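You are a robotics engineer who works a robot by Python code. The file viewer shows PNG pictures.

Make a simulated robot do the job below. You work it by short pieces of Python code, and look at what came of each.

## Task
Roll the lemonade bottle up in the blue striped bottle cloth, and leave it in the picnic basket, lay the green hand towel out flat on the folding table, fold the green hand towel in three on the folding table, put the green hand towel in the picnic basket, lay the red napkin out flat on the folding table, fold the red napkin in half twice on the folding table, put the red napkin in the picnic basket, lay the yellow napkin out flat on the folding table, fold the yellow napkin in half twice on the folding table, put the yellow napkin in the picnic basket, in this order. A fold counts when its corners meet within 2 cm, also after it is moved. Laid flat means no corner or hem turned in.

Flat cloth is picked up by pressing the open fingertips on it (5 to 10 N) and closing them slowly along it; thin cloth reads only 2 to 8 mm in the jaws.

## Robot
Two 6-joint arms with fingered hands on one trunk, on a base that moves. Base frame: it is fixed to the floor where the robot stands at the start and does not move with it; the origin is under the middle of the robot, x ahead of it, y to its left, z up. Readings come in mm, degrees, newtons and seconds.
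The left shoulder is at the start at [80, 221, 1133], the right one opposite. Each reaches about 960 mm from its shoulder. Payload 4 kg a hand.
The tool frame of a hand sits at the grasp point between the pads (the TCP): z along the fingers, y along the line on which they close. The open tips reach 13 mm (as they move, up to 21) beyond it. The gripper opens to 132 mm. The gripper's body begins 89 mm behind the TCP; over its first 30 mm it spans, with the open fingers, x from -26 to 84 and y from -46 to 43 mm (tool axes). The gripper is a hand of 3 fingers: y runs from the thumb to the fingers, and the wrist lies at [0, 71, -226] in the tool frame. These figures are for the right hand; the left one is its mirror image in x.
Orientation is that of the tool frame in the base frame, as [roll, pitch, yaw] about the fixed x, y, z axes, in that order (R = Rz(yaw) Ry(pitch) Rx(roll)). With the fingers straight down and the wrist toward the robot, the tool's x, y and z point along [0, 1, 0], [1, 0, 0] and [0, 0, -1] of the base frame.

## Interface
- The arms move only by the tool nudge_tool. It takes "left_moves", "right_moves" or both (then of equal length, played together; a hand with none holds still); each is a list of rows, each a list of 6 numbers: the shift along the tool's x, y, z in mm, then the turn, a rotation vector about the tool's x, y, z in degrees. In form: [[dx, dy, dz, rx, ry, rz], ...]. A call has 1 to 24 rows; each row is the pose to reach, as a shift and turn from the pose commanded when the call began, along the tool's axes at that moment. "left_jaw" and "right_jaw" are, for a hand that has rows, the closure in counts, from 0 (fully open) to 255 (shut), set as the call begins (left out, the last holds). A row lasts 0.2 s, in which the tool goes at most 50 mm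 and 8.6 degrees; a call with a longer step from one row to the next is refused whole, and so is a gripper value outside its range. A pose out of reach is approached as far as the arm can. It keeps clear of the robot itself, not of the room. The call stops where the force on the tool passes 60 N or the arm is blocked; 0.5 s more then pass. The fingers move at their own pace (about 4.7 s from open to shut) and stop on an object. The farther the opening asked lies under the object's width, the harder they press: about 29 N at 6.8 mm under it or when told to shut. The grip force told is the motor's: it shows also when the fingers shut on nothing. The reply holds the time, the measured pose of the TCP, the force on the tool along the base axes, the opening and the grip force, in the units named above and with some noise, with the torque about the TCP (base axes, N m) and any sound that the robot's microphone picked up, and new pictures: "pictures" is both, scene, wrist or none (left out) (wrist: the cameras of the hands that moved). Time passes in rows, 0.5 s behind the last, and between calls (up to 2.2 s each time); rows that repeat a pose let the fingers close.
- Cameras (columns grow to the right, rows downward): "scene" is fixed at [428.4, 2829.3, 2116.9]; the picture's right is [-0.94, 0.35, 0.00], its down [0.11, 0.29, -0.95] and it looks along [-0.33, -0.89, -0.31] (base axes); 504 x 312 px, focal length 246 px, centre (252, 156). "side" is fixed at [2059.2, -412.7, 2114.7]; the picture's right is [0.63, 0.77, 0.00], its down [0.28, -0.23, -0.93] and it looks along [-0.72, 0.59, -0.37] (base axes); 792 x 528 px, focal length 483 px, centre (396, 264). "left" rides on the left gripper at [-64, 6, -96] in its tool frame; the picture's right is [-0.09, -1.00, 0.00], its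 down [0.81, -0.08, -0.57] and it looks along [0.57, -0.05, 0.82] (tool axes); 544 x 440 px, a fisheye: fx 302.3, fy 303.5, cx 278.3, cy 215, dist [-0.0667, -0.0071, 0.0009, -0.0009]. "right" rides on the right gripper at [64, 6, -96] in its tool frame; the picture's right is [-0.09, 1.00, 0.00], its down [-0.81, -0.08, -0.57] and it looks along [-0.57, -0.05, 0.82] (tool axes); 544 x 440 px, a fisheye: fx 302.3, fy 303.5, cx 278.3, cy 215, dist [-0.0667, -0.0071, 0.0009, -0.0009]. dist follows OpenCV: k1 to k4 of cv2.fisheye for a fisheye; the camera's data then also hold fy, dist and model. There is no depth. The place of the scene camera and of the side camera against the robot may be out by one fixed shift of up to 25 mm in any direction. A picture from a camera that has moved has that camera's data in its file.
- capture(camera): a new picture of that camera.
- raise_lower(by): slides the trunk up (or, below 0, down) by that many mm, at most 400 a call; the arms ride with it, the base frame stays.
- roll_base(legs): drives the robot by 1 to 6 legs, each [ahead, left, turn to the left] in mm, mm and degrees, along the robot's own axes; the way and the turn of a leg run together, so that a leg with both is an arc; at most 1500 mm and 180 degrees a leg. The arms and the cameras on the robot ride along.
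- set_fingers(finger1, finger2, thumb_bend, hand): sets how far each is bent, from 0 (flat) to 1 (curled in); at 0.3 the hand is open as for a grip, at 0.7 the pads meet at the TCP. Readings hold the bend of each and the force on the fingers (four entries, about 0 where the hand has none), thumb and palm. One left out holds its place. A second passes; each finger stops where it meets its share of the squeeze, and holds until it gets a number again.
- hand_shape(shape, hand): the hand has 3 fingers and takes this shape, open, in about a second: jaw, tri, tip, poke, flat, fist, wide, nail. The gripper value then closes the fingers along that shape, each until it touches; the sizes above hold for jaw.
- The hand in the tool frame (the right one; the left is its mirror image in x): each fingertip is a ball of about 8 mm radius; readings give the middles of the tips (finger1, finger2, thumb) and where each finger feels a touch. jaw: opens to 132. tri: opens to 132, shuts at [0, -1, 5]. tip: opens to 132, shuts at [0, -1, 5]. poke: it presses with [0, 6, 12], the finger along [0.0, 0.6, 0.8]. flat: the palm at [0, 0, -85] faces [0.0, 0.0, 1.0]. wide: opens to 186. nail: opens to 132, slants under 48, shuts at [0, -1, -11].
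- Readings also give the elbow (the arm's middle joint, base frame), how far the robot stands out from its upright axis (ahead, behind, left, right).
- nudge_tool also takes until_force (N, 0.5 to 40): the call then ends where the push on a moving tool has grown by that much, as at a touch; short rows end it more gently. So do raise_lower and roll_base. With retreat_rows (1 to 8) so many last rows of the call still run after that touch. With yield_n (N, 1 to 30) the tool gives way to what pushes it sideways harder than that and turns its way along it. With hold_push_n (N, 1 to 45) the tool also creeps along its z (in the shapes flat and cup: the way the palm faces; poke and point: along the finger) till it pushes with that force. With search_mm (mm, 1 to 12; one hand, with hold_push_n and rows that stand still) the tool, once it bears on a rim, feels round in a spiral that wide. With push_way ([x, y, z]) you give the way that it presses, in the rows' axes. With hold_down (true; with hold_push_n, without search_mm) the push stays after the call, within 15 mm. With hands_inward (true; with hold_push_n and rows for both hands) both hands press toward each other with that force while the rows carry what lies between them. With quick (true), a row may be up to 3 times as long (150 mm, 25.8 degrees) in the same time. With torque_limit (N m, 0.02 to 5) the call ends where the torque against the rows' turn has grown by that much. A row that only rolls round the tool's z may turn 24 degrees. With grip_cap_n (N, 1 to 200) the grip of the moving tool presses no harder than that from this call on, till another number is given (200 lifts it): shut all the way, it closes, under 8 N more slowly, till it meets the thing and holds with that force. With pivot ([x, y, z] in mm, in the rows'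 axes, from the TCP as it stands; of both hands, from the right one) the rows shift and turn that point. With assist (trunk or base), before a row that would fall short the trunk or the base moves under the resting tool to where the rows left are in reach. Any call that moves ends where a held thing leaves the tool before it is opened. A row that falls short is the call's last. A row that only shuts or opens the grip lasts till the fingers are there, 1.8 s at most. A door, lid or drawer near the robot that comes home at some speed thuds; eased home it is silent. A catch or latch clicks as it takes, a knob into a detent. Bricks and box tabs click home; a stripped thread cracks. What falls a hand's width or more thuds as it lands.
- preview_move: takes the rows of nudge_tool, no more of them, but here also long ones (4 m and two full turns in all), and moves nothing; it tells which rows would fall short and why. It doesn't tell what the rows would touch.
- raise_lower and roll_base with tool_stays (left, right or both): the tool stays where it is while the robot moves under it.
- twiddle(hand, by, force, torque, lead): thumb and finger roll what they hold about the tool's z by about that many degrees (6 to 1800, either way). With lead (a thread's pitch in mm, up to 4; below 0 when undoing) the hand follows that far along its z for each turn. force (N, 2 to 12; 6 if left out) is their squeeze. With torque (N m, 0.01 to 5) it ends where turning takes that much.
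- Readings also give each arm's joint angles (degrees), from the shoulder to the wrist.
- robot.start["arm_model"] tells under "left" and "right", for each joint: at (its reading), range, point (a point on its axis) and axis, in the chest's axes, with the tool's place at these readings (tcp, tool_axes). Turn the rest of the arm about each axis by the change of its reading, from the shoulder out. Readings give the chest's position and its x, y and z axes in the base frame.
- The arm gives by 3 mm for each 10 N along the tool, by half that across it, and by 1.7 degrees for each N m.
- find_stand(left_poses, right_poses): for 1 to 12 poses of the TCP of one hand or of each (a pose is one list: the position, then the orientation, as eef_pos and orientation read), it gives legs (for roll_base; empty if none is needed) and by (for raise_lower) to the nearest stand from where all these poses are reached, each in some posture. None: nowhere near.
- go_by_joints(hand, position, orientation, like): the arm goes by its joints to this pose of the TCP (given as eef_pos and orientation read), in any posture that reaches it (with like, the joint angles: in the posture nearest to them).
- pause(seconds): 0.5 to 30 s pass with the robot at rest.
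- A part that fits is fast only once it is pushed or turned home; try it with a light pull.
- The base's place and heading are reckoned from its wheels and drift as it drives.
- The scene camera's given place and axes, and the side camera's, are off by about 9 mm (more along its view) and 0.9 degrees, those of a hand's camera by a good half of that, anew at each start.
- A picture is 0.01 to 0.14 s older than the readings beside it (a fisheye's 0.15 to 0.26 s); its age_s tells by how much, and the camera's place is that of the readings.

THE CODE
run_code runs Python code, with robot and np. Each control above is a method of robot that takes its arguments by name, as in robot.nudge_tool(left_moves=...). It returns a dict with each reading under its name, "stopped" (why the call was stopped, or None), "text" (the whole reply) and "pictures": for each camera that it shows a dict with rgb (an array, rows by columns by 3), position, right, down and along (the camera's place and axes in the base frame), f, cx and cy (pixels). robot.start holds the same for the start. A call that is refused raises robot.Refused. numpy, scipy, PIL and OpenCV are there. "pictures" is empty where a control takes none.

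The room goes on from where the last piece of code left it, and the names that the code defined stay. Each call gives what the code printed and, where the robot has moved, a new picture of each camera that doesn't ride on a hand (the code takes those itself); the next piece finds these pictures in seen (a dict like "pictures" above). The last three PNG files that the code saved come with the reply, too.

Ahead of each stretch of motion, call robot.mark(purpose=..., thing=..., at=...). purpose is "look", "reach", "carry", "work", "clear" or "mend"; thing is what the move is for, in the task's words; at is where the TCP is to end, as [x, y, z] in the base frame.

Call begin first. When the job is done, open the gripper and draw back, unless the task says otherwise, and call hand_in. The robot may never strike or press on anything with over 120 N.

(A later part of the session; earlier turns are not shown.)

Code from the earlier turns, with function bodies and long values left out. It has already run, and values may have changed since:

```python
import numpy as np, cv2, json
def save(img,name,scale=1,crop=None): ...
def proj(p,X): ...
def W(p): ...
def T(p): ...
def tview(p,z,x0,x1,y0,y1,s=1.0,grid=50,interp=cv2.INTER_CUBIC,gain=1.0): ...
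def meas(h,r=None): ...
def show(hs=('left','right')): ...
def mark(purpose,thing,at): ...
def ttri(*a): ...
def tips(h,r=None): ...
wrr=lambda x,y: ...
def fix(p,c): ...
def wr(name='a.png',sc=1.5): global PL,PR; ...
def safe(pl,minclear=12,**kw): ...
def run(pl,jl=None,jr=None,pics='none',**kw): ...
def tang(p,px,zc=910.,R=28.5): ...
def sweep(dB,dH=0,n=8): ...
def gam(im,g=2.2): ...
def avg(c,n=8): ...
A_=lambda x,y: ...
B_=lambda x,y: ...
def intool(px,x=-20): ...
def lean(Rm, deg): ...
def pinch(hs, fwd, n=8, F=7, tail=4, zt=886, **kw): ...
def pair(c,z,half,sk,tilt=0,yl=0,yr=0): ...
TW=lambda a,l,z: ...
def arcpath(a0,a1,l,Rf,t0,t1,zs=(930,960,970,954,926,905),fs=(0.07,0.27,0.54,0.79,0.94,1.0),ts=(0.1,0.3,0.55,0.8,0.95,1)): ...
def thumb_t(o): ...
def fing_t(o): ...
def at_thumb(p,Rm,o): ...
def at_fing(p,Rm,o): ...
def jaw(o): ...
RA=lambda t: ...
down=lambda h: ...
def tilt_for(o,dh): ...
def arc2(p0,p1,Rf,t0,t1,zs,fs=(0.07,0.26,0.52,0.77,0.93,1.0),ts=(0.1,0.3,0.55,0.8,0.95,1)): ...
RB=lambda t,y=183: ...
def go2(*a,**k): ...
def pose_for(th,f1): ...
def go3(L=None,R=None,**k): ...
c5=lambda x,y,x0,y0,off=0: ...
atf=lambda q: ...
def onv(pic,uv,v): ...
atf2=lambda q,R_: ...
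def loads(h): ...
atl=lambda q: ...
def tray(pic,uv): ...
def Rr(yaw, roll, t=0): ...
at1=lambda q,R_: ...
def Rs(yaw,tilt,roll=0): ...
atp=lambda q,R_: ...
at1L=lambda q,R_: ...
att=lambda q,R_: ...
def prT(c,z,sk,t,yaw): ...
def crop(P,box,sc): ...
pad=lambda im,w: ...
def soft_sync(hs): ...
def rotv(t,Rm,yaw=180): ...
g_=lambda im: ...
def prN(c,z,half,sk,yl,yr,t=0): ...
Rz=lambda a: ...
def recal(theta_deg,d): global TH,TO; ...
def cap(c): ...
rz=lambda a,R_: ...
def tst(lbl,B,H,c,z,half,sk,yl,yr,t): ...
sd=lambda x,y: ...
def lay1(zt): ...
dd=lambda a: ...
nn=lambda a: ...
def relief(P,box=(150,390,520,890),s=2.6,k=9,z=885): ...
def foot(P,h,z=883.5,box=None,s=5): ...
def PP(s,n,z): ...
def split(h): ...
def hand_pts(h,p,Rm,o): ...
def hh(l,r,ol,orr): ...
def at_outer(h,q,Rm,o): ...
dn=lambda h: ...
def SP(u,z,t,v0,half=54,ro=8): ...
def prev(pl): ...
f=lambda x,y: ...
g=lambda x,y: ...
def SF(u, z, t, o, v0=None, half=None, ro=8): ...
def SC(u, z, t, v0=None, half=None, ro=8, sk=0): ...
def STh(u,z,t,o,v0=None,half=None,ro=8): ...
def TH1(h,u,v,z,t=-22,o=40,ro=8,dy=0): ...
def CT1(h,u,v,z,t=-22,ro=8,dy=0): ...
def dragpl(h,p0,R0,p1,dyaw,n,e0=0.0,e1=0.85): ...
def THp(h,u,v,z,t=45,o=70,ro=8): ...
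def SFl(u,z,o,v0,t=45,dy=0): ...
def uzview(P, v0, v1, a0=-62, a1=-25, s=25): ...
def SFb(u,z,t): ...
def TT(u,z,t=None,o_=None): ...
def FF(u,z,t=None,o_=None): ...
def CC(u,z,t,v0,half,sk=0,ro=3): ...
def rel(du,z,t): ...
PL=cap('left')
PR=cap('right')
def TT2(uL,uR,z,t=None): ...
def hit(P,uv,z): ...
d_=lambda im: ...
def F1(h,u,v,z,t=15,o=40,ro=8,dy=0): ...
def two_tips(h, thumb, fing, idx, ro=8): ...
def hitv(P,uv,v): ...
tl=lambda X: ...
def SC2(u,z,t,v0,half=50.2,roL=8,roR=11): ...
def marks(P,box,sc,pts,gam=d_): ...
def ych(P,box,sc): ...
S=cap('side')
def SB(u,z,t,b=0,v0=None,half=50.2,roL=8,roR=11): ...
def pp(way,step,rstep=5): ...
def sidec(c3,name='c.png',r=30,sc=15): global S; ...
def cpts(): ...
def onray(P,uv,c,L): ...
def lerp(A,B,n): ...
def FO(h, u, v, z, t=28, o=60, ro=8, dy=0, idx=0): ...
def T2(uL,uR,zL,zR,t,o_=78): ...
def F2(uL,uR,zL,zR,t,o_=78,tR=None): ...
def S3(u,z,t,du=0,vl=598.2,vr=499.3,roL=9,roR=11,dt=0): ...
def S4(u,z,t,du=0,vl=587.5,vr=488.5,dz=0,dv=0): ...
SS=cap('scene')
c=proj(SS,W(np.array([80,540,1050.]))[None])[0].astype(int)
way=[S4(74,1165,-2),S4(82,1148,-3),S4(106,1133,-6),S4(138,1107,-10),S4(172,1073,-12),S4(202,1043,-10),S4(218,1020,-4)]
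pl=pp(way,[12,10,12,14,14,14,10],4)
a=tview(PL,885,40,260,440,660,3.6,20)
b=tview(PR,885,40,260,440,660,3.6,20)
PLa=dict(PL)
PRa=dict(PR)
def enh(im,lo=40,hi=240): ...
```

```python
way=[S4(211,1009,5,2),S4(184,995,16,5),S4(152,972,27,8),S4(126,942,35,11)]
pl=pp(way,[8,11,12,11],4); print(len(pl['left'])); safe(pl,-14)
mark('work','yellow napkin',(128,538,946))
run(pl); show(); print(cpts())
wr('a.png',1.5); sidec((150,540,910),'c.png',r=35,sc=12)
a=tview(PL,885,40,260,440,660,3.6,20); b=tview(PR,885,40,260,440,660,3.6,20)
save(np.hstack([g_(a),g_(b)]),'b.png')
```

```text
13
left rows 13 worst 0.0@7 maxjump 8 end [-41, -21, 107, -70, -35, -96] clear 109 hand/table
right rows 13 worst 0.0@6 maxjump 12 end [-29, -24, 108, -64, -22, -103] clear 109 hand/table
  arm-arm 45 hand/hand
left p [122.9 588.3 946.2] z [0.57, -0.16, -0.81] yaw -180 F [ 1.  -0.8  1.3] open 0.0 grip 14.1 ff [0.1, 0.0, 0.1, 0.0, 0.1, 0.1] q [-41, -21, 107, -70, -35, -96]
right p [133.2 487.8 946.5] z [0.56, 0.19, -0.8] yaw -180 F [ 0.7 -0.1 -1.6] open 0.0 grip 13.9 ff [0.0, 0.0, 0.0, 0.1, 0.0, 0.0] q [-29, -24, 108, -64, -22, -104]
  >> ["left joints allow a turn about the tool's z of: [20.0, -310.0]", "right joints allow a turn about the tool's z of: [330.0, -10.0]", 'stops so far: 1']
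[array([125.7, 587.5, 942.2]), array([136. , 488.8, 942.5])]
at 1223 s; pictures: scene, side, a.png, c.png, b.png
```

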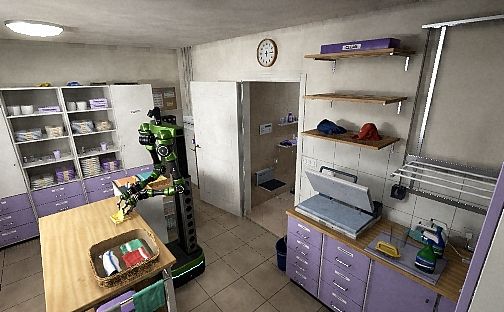

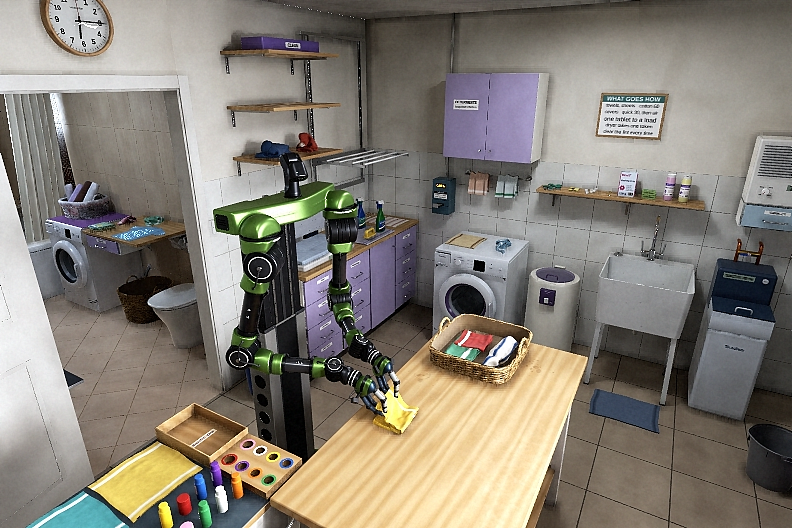

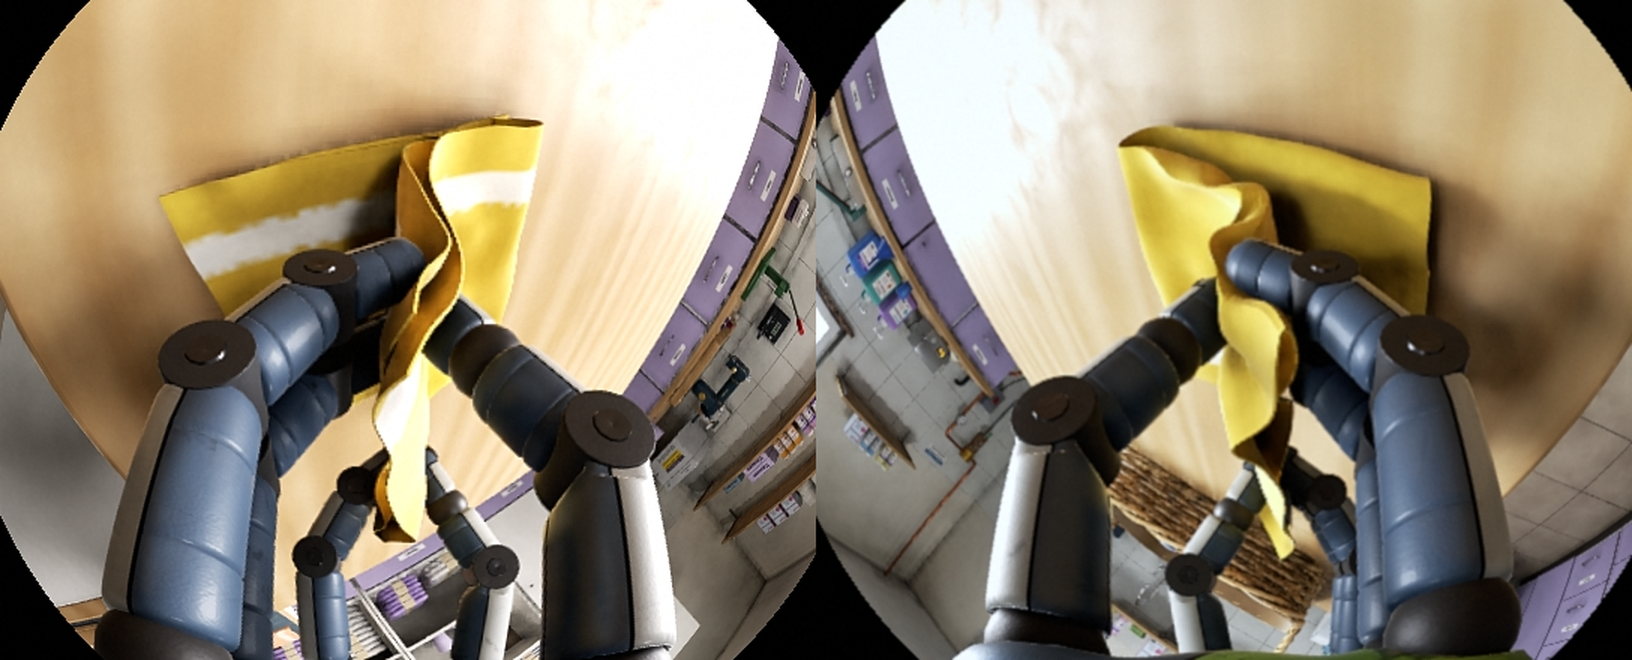

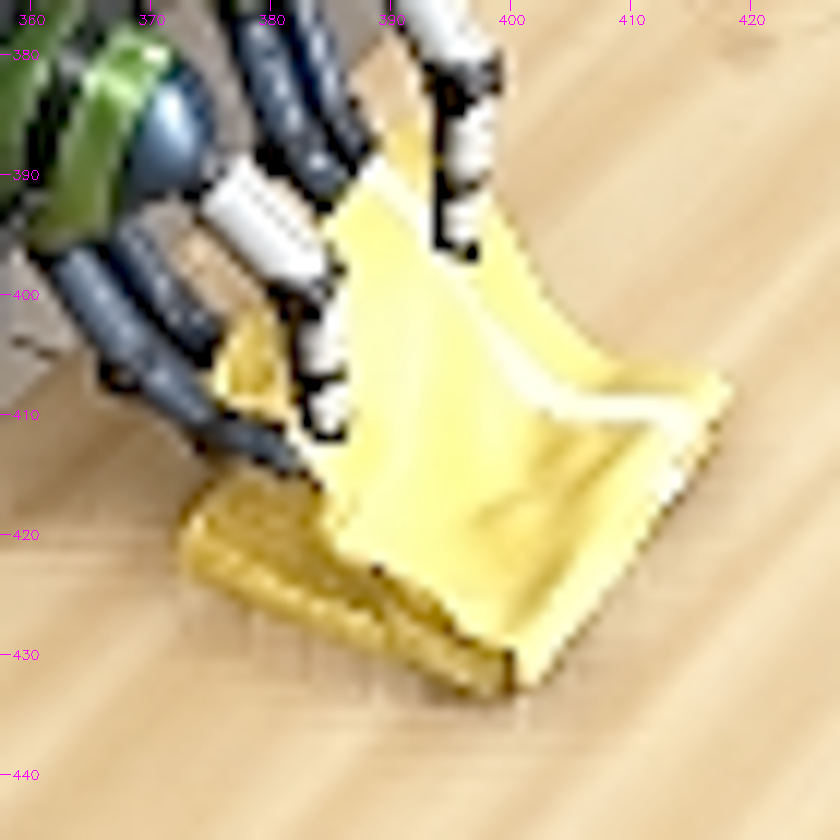

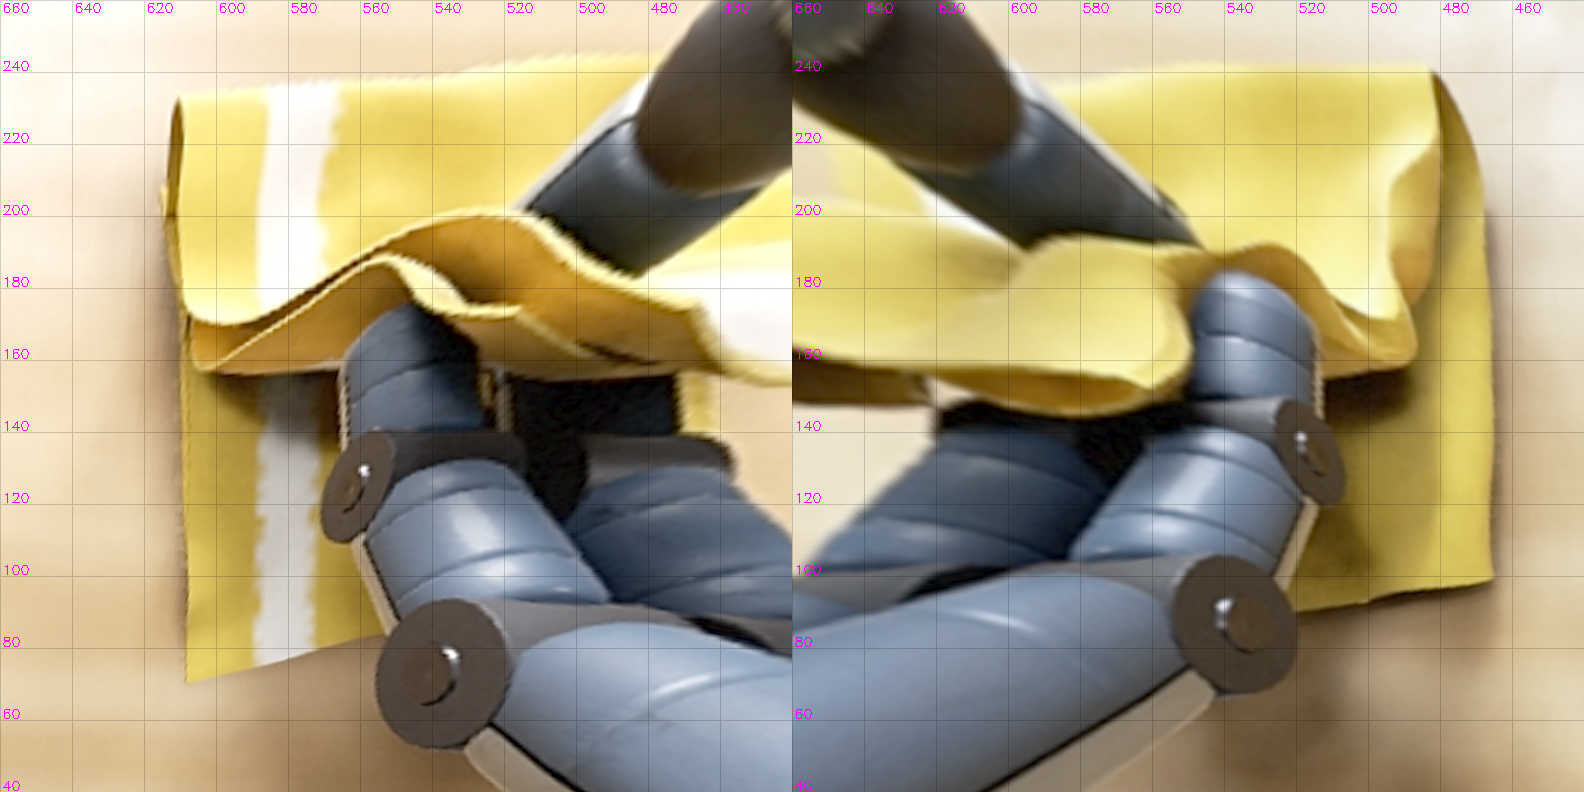

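```python
PLa=dict(PL); PLa['rgb']=avg('left',8); PRa=dict(PR); PRa['rgb']=avg('right',8)
save(crop(PLa,(95,70,290,160),8),'a.png')
save(crop(PRa,(370,95,440,225),8),'b.png')
print(T(PL['position']),T(PR['position']))
```

```text
[  69.6  667.4 1011.1] [  79.3  401.2 1011.3]
at 1223 s; pictures: a.png, b.png
```

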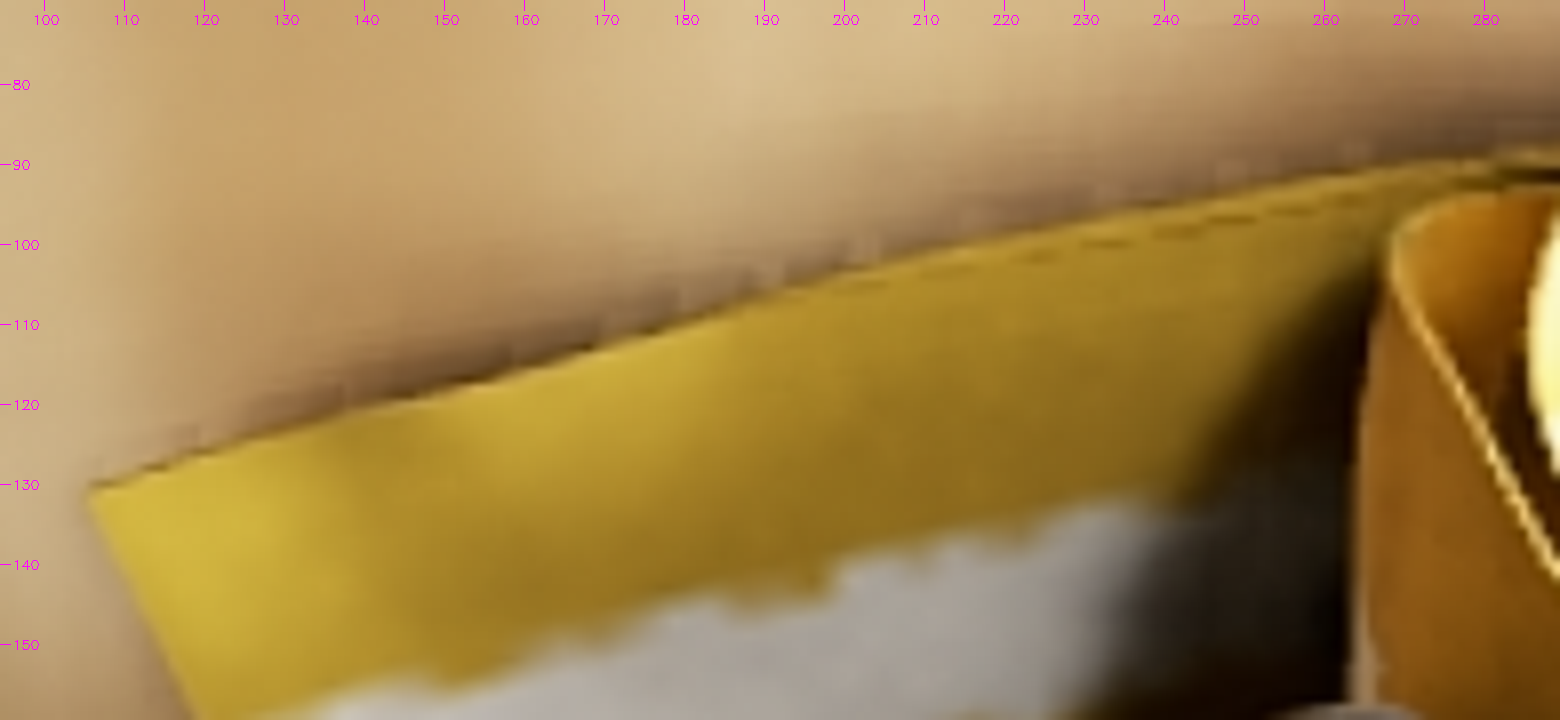

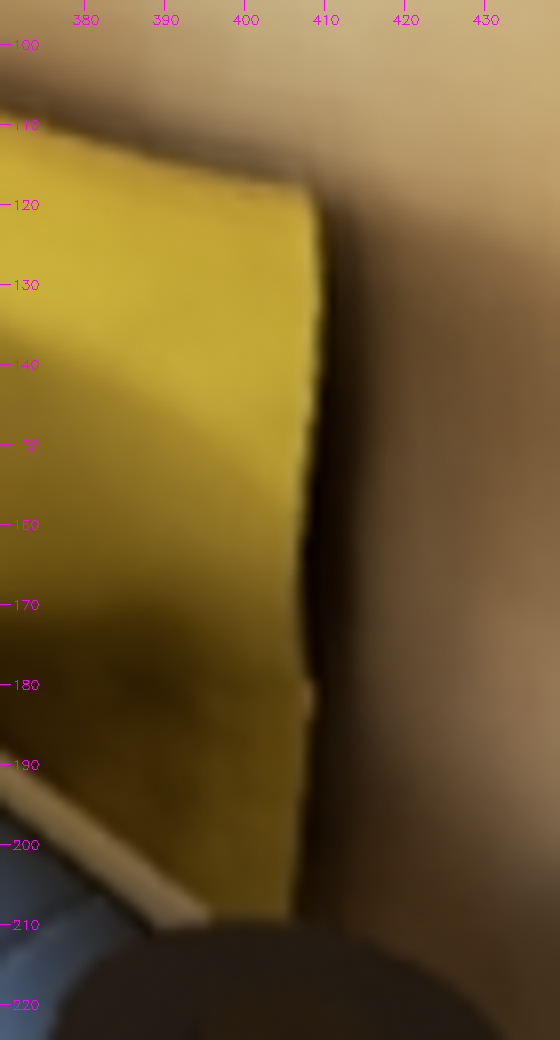

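```python
save(np.hstack([crop(PLa,(235,150,325,310),5),crop(PRa,(255,160,345,320),5)]),'a.png')
save(np.hstack([crop(PLa,(230,295,310,375),9),crop(PRa,(265,300,345,380),9)]),'b.png')
```

```text
at 1223 s; pictures: a.png, b.png
```

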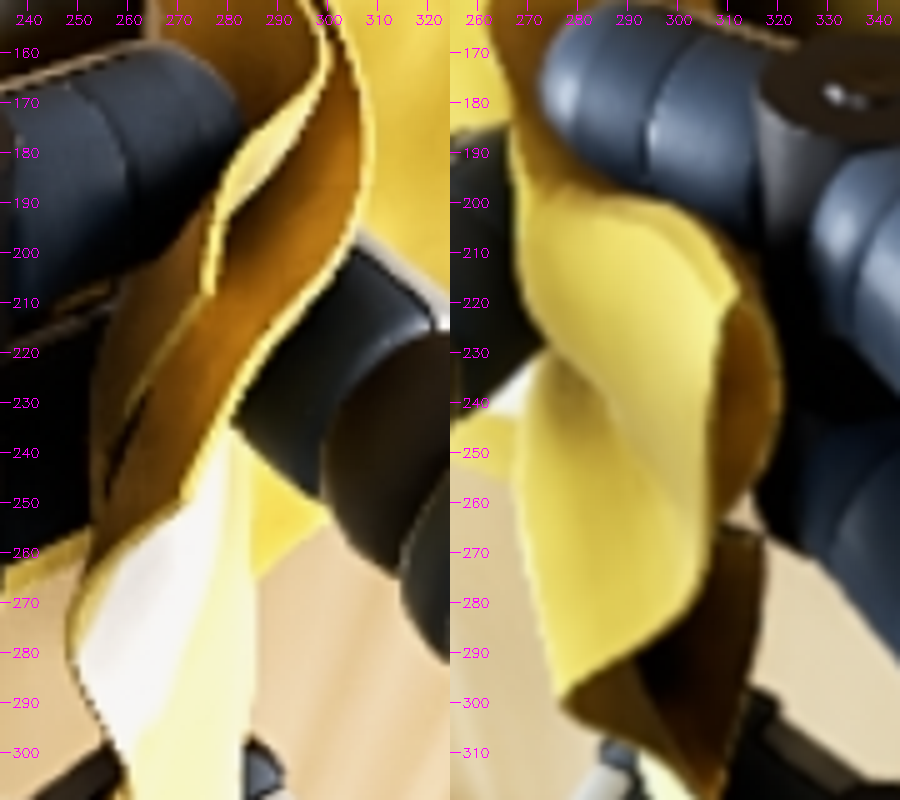

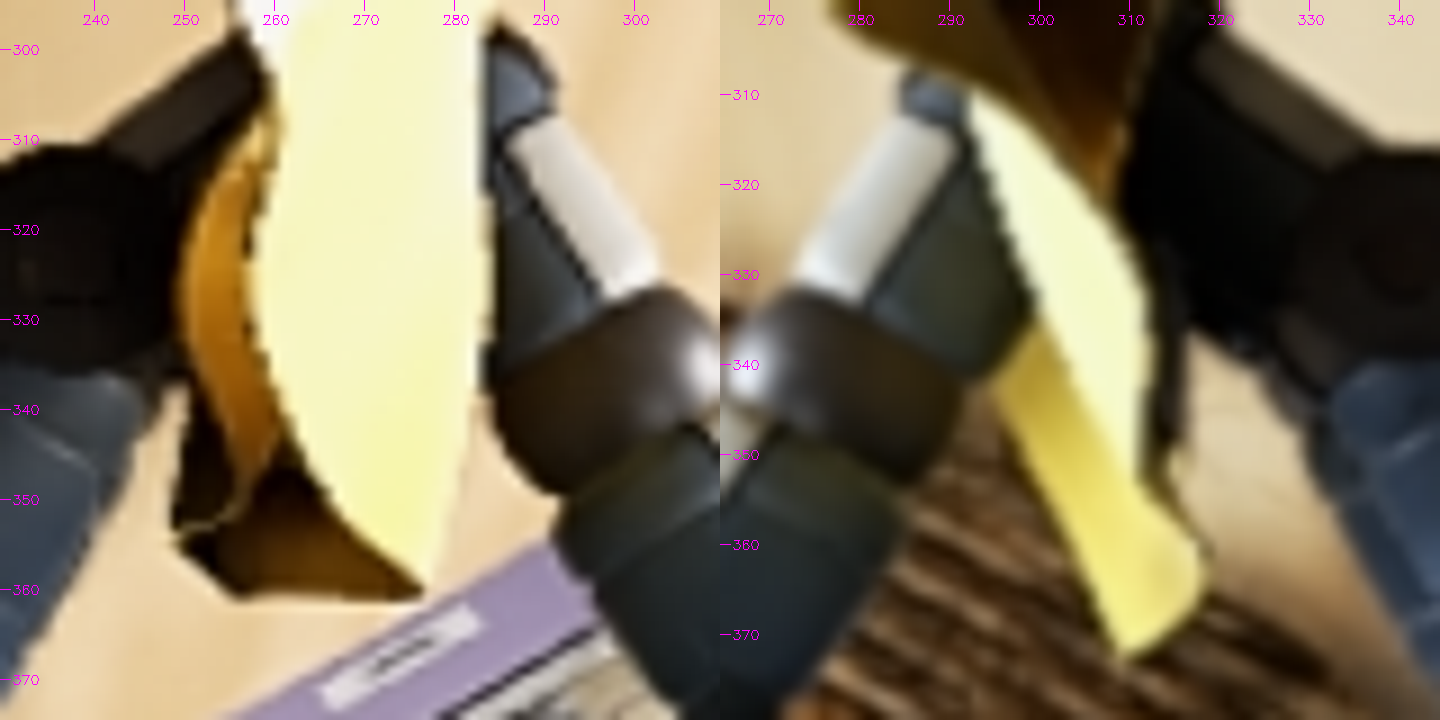

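```python
cL,cR=cpts(); RL=meas('left')[1]; RR_=meas('right')[1]
X=ttri((PL,(271,251)),(PR,(309.5,373))); print('T corner',X, 'tool',np.round(RL.T@(X[0]-cL),1))
for v in(604,608,612): 
    Y=hitv(PL,(276,208),v); print('F corner',Y,'tool',np.round(RL.T@(Y-cL),1), proj(PR,W(Y)[None]).round())
for uv in((256,361),(249,355)):
    X=ttri((PL,uv),(PR,(312,219))); print('fold corner',X,'tool',np.round(RR_.T@(X[0]-cR),1))
print('free F',hit(PL,(105.5,131),883.2),'bump',hit(PL,(150,119),885),'free fold',hit(PR,(408,118),888),hit(PR,(408,118),886))
```

```text
T corner (array([101.9, 605.2, 972.2]), array([0.2, 0.2])) tool [-11.5   2.2 -40.5]
F corner [113.4 604.  958.1] tool [-13.2   0.9 -22.5] [[306. 349.]]
F corner [110.7 608.  961.4] tool [-16.5   1.2 -27.3] [[307. 356.]]
F corner [107.9 612.  964.8] tool [-19.7   1.5 -32.2] [[308. 363.]]
fold corner (array([110.3, 466. , 961.6]), array([1.8, 1.8])) tool [ 16.4  10.2 -34.2]
fold corner (array([109.9, 469.5, 957.5]), array([0.6, 0.6])) tool [ 13.6  12.9 -30.5]
free F [ 70.4 607.6 883.2] bump [ 92.4 607.6 885. ] free fold [ 99.2 463.4 888. ] [ 99.5 464.5 886. ]
at 1223 s; pictures: none, as the robot has not moved
```

```python
way=[S4(150,1000,22,6),S4(200,1080,10,3),S4(255,1150,3),S4(300,1183,0),S4(316,1176,0),S4(318,1160,1),S4(308,1147,2),S4(286,1132,4),S4(254,1106,7),S4(219,1073,11),S4(158,1012,20),S4(100,951,31)]
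pl=pp(way,[18,24,24,18,9,8,9,12,14,15,16,14],5); print(len(pl['left'])); safe(pl,-14)
mark('mend','yellow napkin',(100,538,955))
run(pl); show(); print(cpts())
wr('a.png',1.5); sidec((190,540,900),'c.png',r=45,sc=10)
a=tview(PL,885,140,360,440,660,3.6,20); b=tview(PR,885,140,360,440,660,3.6,20)
save(np.hstack([g_(a),g_(b)]),'b.png')
```

```text
41
left rows 41 worst 0.0@6 maxjump 14 end [-43, -23, 112, -61, -39, -104] clear 123 hand/table
right rows 41 worst 0.0@18 maxjump 19 end [-32, -27, 114, -54, -27, -111] clear 122 hand/table
  arm-arm 45 hand/hand
left p [ 96.4 588.4 955.7] z [0.51, -0.16, -0.85] yaw 180 F [ 1.1 -0.9  0.4] open 0.0 grip 13.7 ff [0.1, 0.1, 0.0, 0.0, 0.1, 0.0] q [-43, -23, 112, -61, -39, -104]
right p [ 96.9 487.8 955.9] z [0.51, 0.19, -0.84] yaw 180 F [ 1. -1. -2.] open 0.0 grip 13.7 ff [0.0, 0.1, 0.0, 0.0, 0.0, 0.1] q [-32, -28, 115, -55, -28, -110]
  >> ["left joints allow a turn about the tool's z of: [20.0, -310.0]", "right joints allow a turn about the tool's z of: [320.0, -10.0]", 'stops so far: 1']
[array([ 99. , 587.6, 951.5]), array([ 99.4, 488.8, 951.7])]
at 1233 s; pictures: scene, side, a.png, c.png, b.png
```

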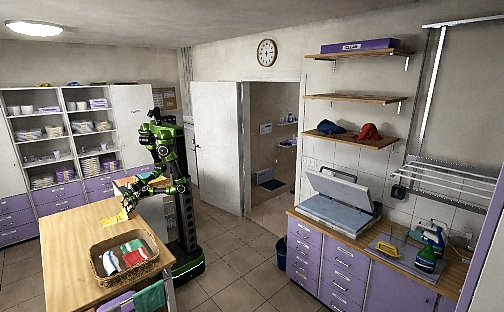

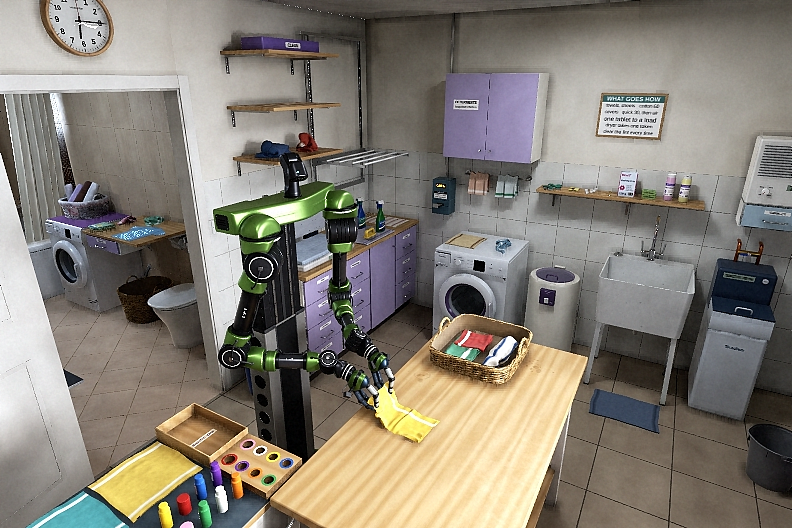

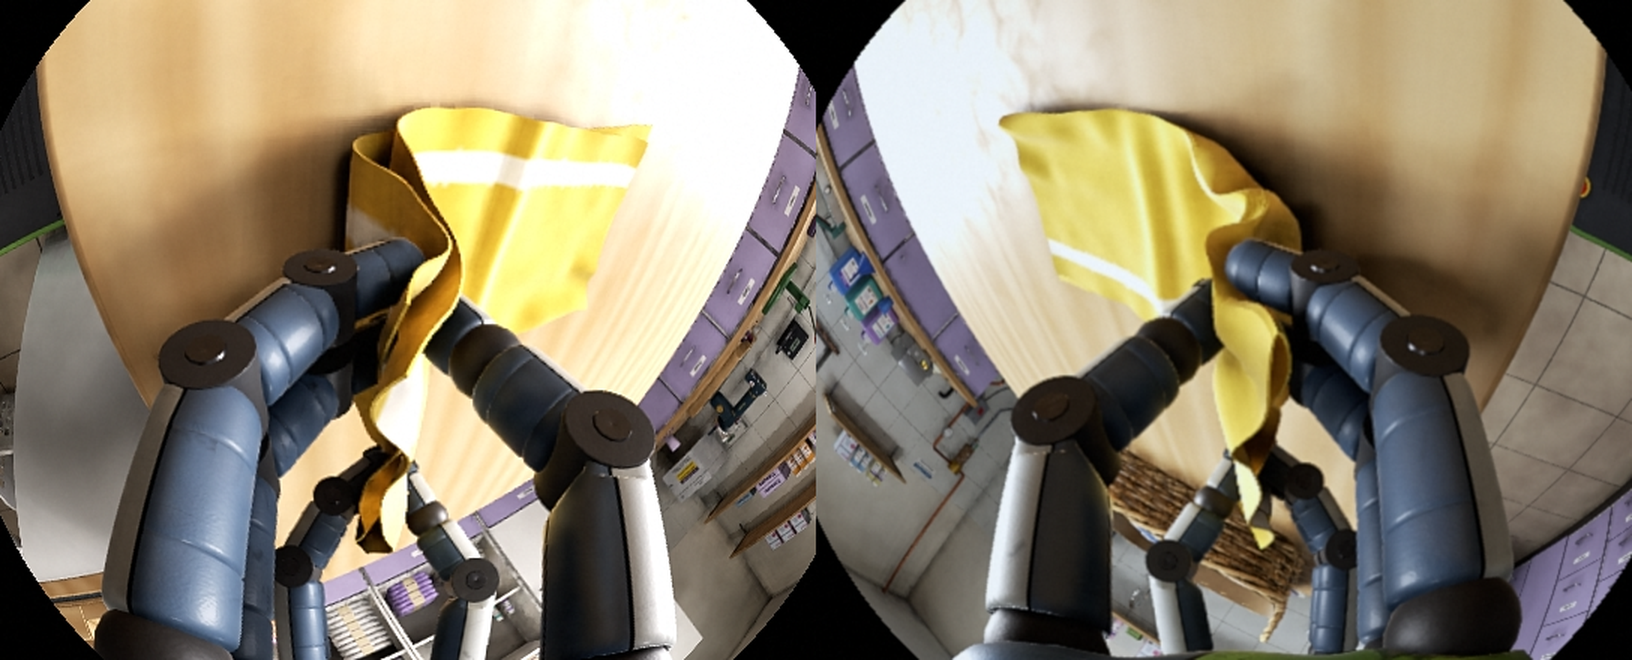

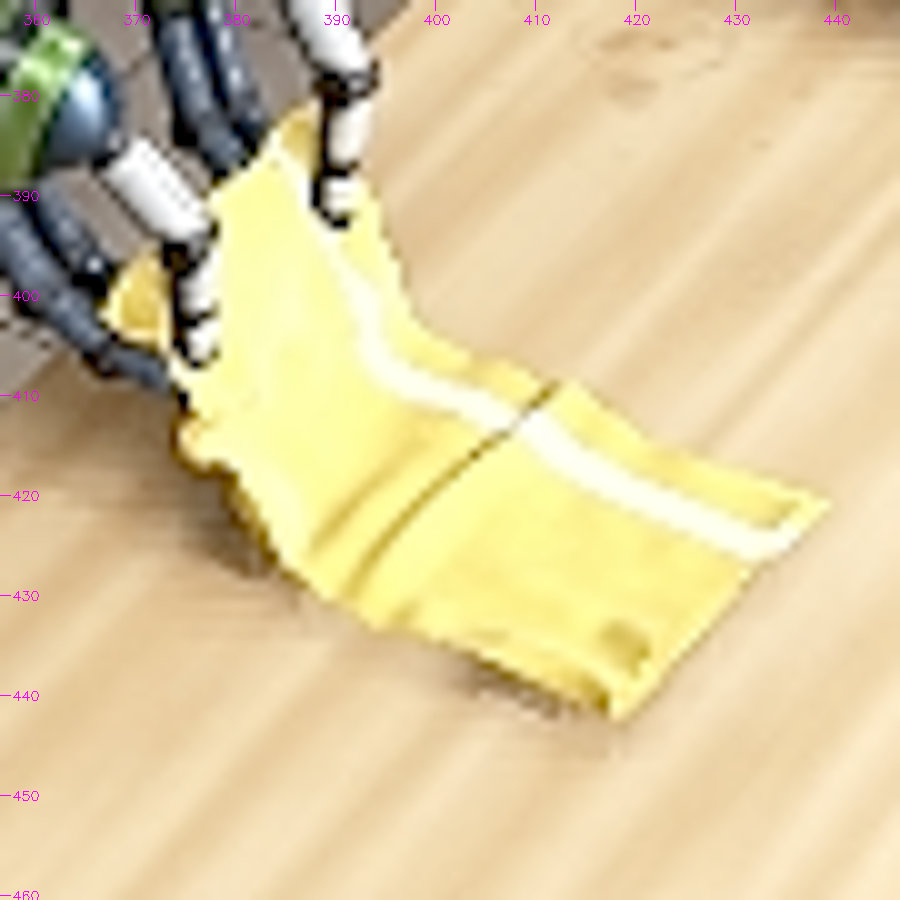

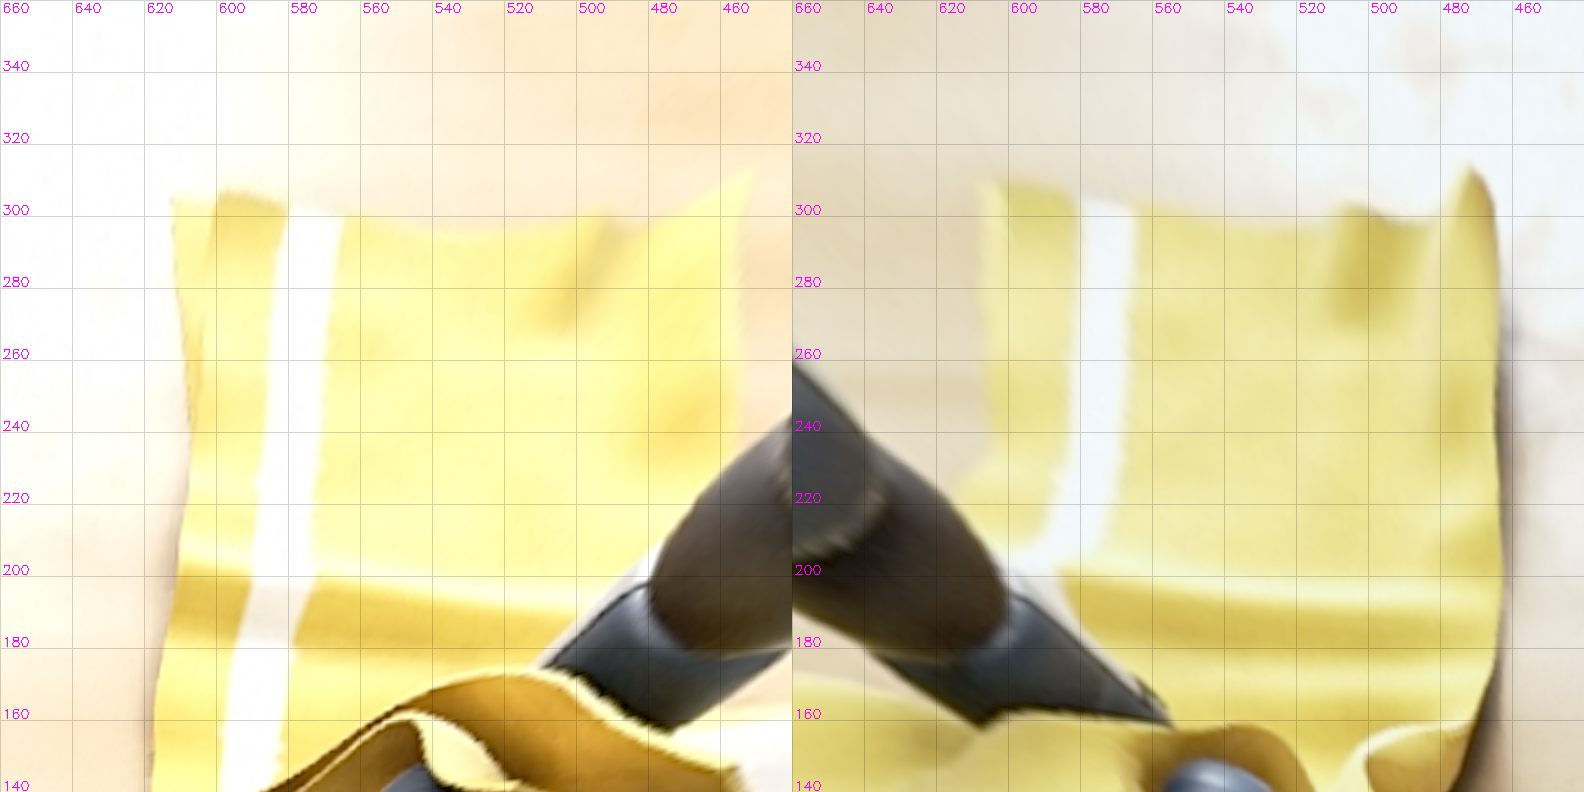

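```python
PLa=dict(PL); PLa['rgb']=avg('left',6); PRa=dict(PR); PRa['rgb']=avg('right',6)
def bch(im): 
    x=im.astype(float); y=np.clip((x[...,2]-20)*1.1,0,255); return np.dstack([np.clip((x[...,0]-150)*2.4,0,255),np.clip((x[...,1]-130)*2,0,255),y]).astype(np.uint8)
Q=dict(PLa); Q['rgb']=bch(PLa['rgb'])
save(np.vstack([crop(PLa,(300,60,450,115),10),crop(Q,(300,60,450,115),10)]),'a.png')
save(crop(PLa,(215,60,335,200),7),'b.png')
```

```text
at 1233 s; pictures: a.png, b.png
```

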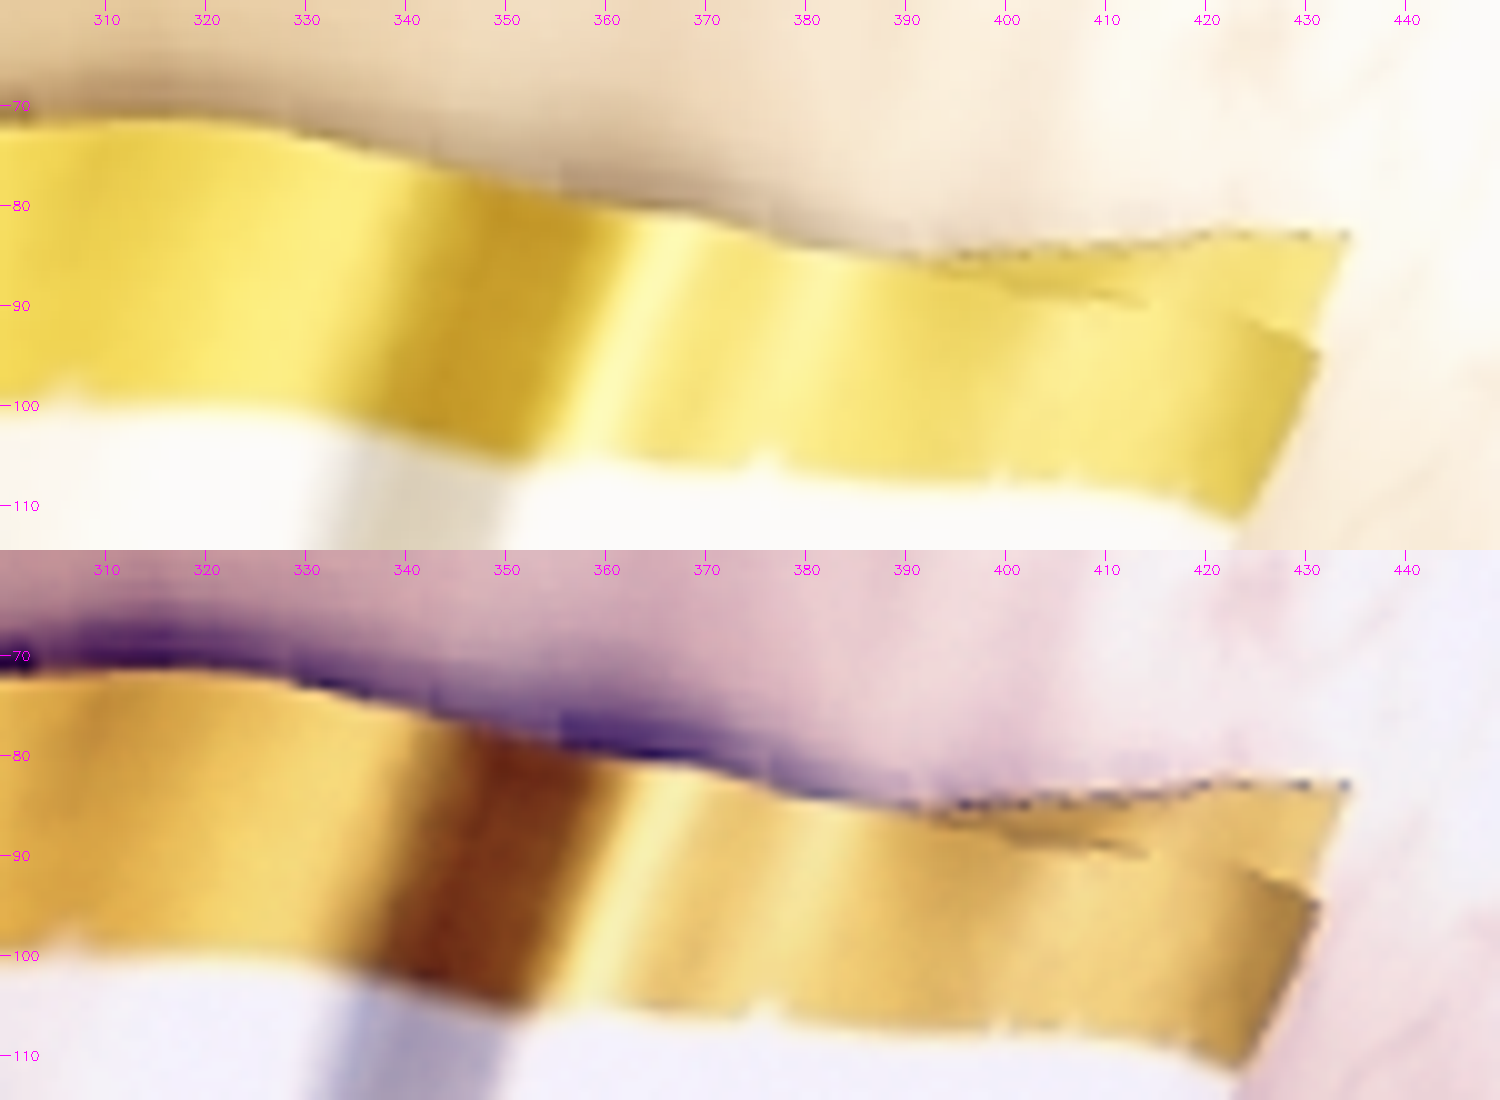

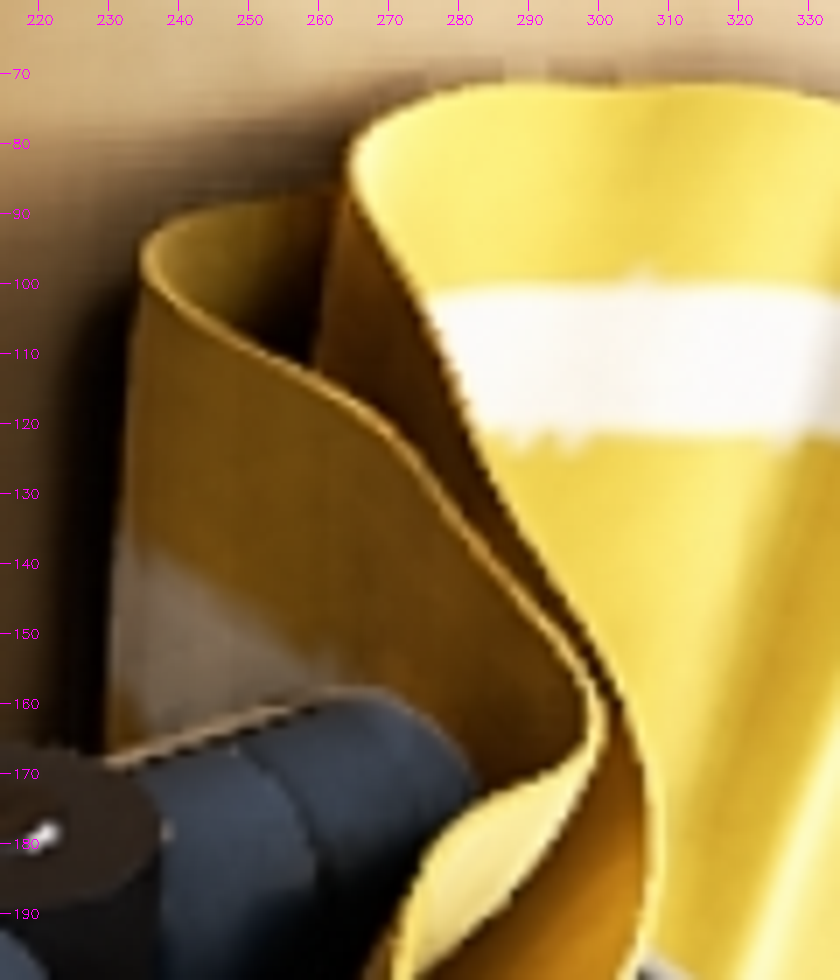

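```python
way=[S4(81,931,36),S4(64,913,41),S4(57,904,43)]
pl=pp(way,[10,8,5],4); safe(pl,-14)
mark('mend','yellow napkin',(54,538,908))
run(pl); wr('b.png',1.5)
VL=587.5; VR=488.5
rows=[]
for i,(u,z,t) in enumerate([(51,898.5,43),(49,898,42),(45,897.5,41),(39,897,40),(32,896.5,39),(24,896,38),(16,895.5,37),(8,895,36),(0,894.5,35),(-8,894,34),(-15,894,32),(-20,894,30),(-23,893,28),(-24,892,26)]):
    rows.append(F2(u,u,z,z,t,min(78,5.6*(i+0.5))))
pl={'left':[r[0] for r in rows],'right':[r[1] for r in rows]}
mark('clear','yellow napkin',(18,538,913))
run(safe(pl,-30),jaw(78),jaw(78)); show(); print(tips('left'),tips('right'))
wr('a.png',1.5); sidec((150,540,890),'c.png',r=50,sc=9)
```

```text
left rows 9 worst 0.0@0 maxjump 6 end [-58, -26, 98, -96, -51, -66] clear 62 hand/table
right rows 9 worst 0.0@2 maxjump 9 end [-47, -31, 101, -105, -40, -58] clear 62 hand/table
  arm-arm 45 hand/hand
left rows 14 worst 0.0@3 maxjump 4 end [-57, -29, 111, -66, -50, -91] clear 63 hand/table
right rows 14 worst 0.0@0 maxjump 5 end [-46, -35, 114, -66, -38, -92] clear 62 hand/table
  arm-arm 45 hand/hand
left p [ 14.5 588.3 917.3] z [0.44, -0.16, -0.89] yaw -180 F [0.6 0.4 0.7] open 77.2 grip 0.0 ff [0.1, 0.1, 0.0, 0.1, 0.0, 0.0] q [-58, -29, 112, -66, -51, -91]
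right p [ 14.5 487.3 916.9] z [0.43, 0.19, -0.88] yaw 180 F [ 0.  -1.7 -1.7] open 77.8 grip 0.0 ff [0.1, 0.1, 0.1, 0.0, 0.0, 0.0] q [-47, -35, 114, -66, -38, -92]
  >> ["left joints allow a turn about the tool's z of: [30.0, -300.0]", "right joints allow a turn about the tool's z of: [310.0, -20.0]", 'stops so far: 1']
[[-24.6 599.  889.8]
 [-25.9 575.5 894. ]
 [ 59.2 588.7 934.8]] [[-25.9 476.8 888.7]
 [-26.8 500.4 893.7]
 [ 59.4 487.9 934.2]]
at 1242 s; pictures: scene, side, b.png, a.png, c.png
```

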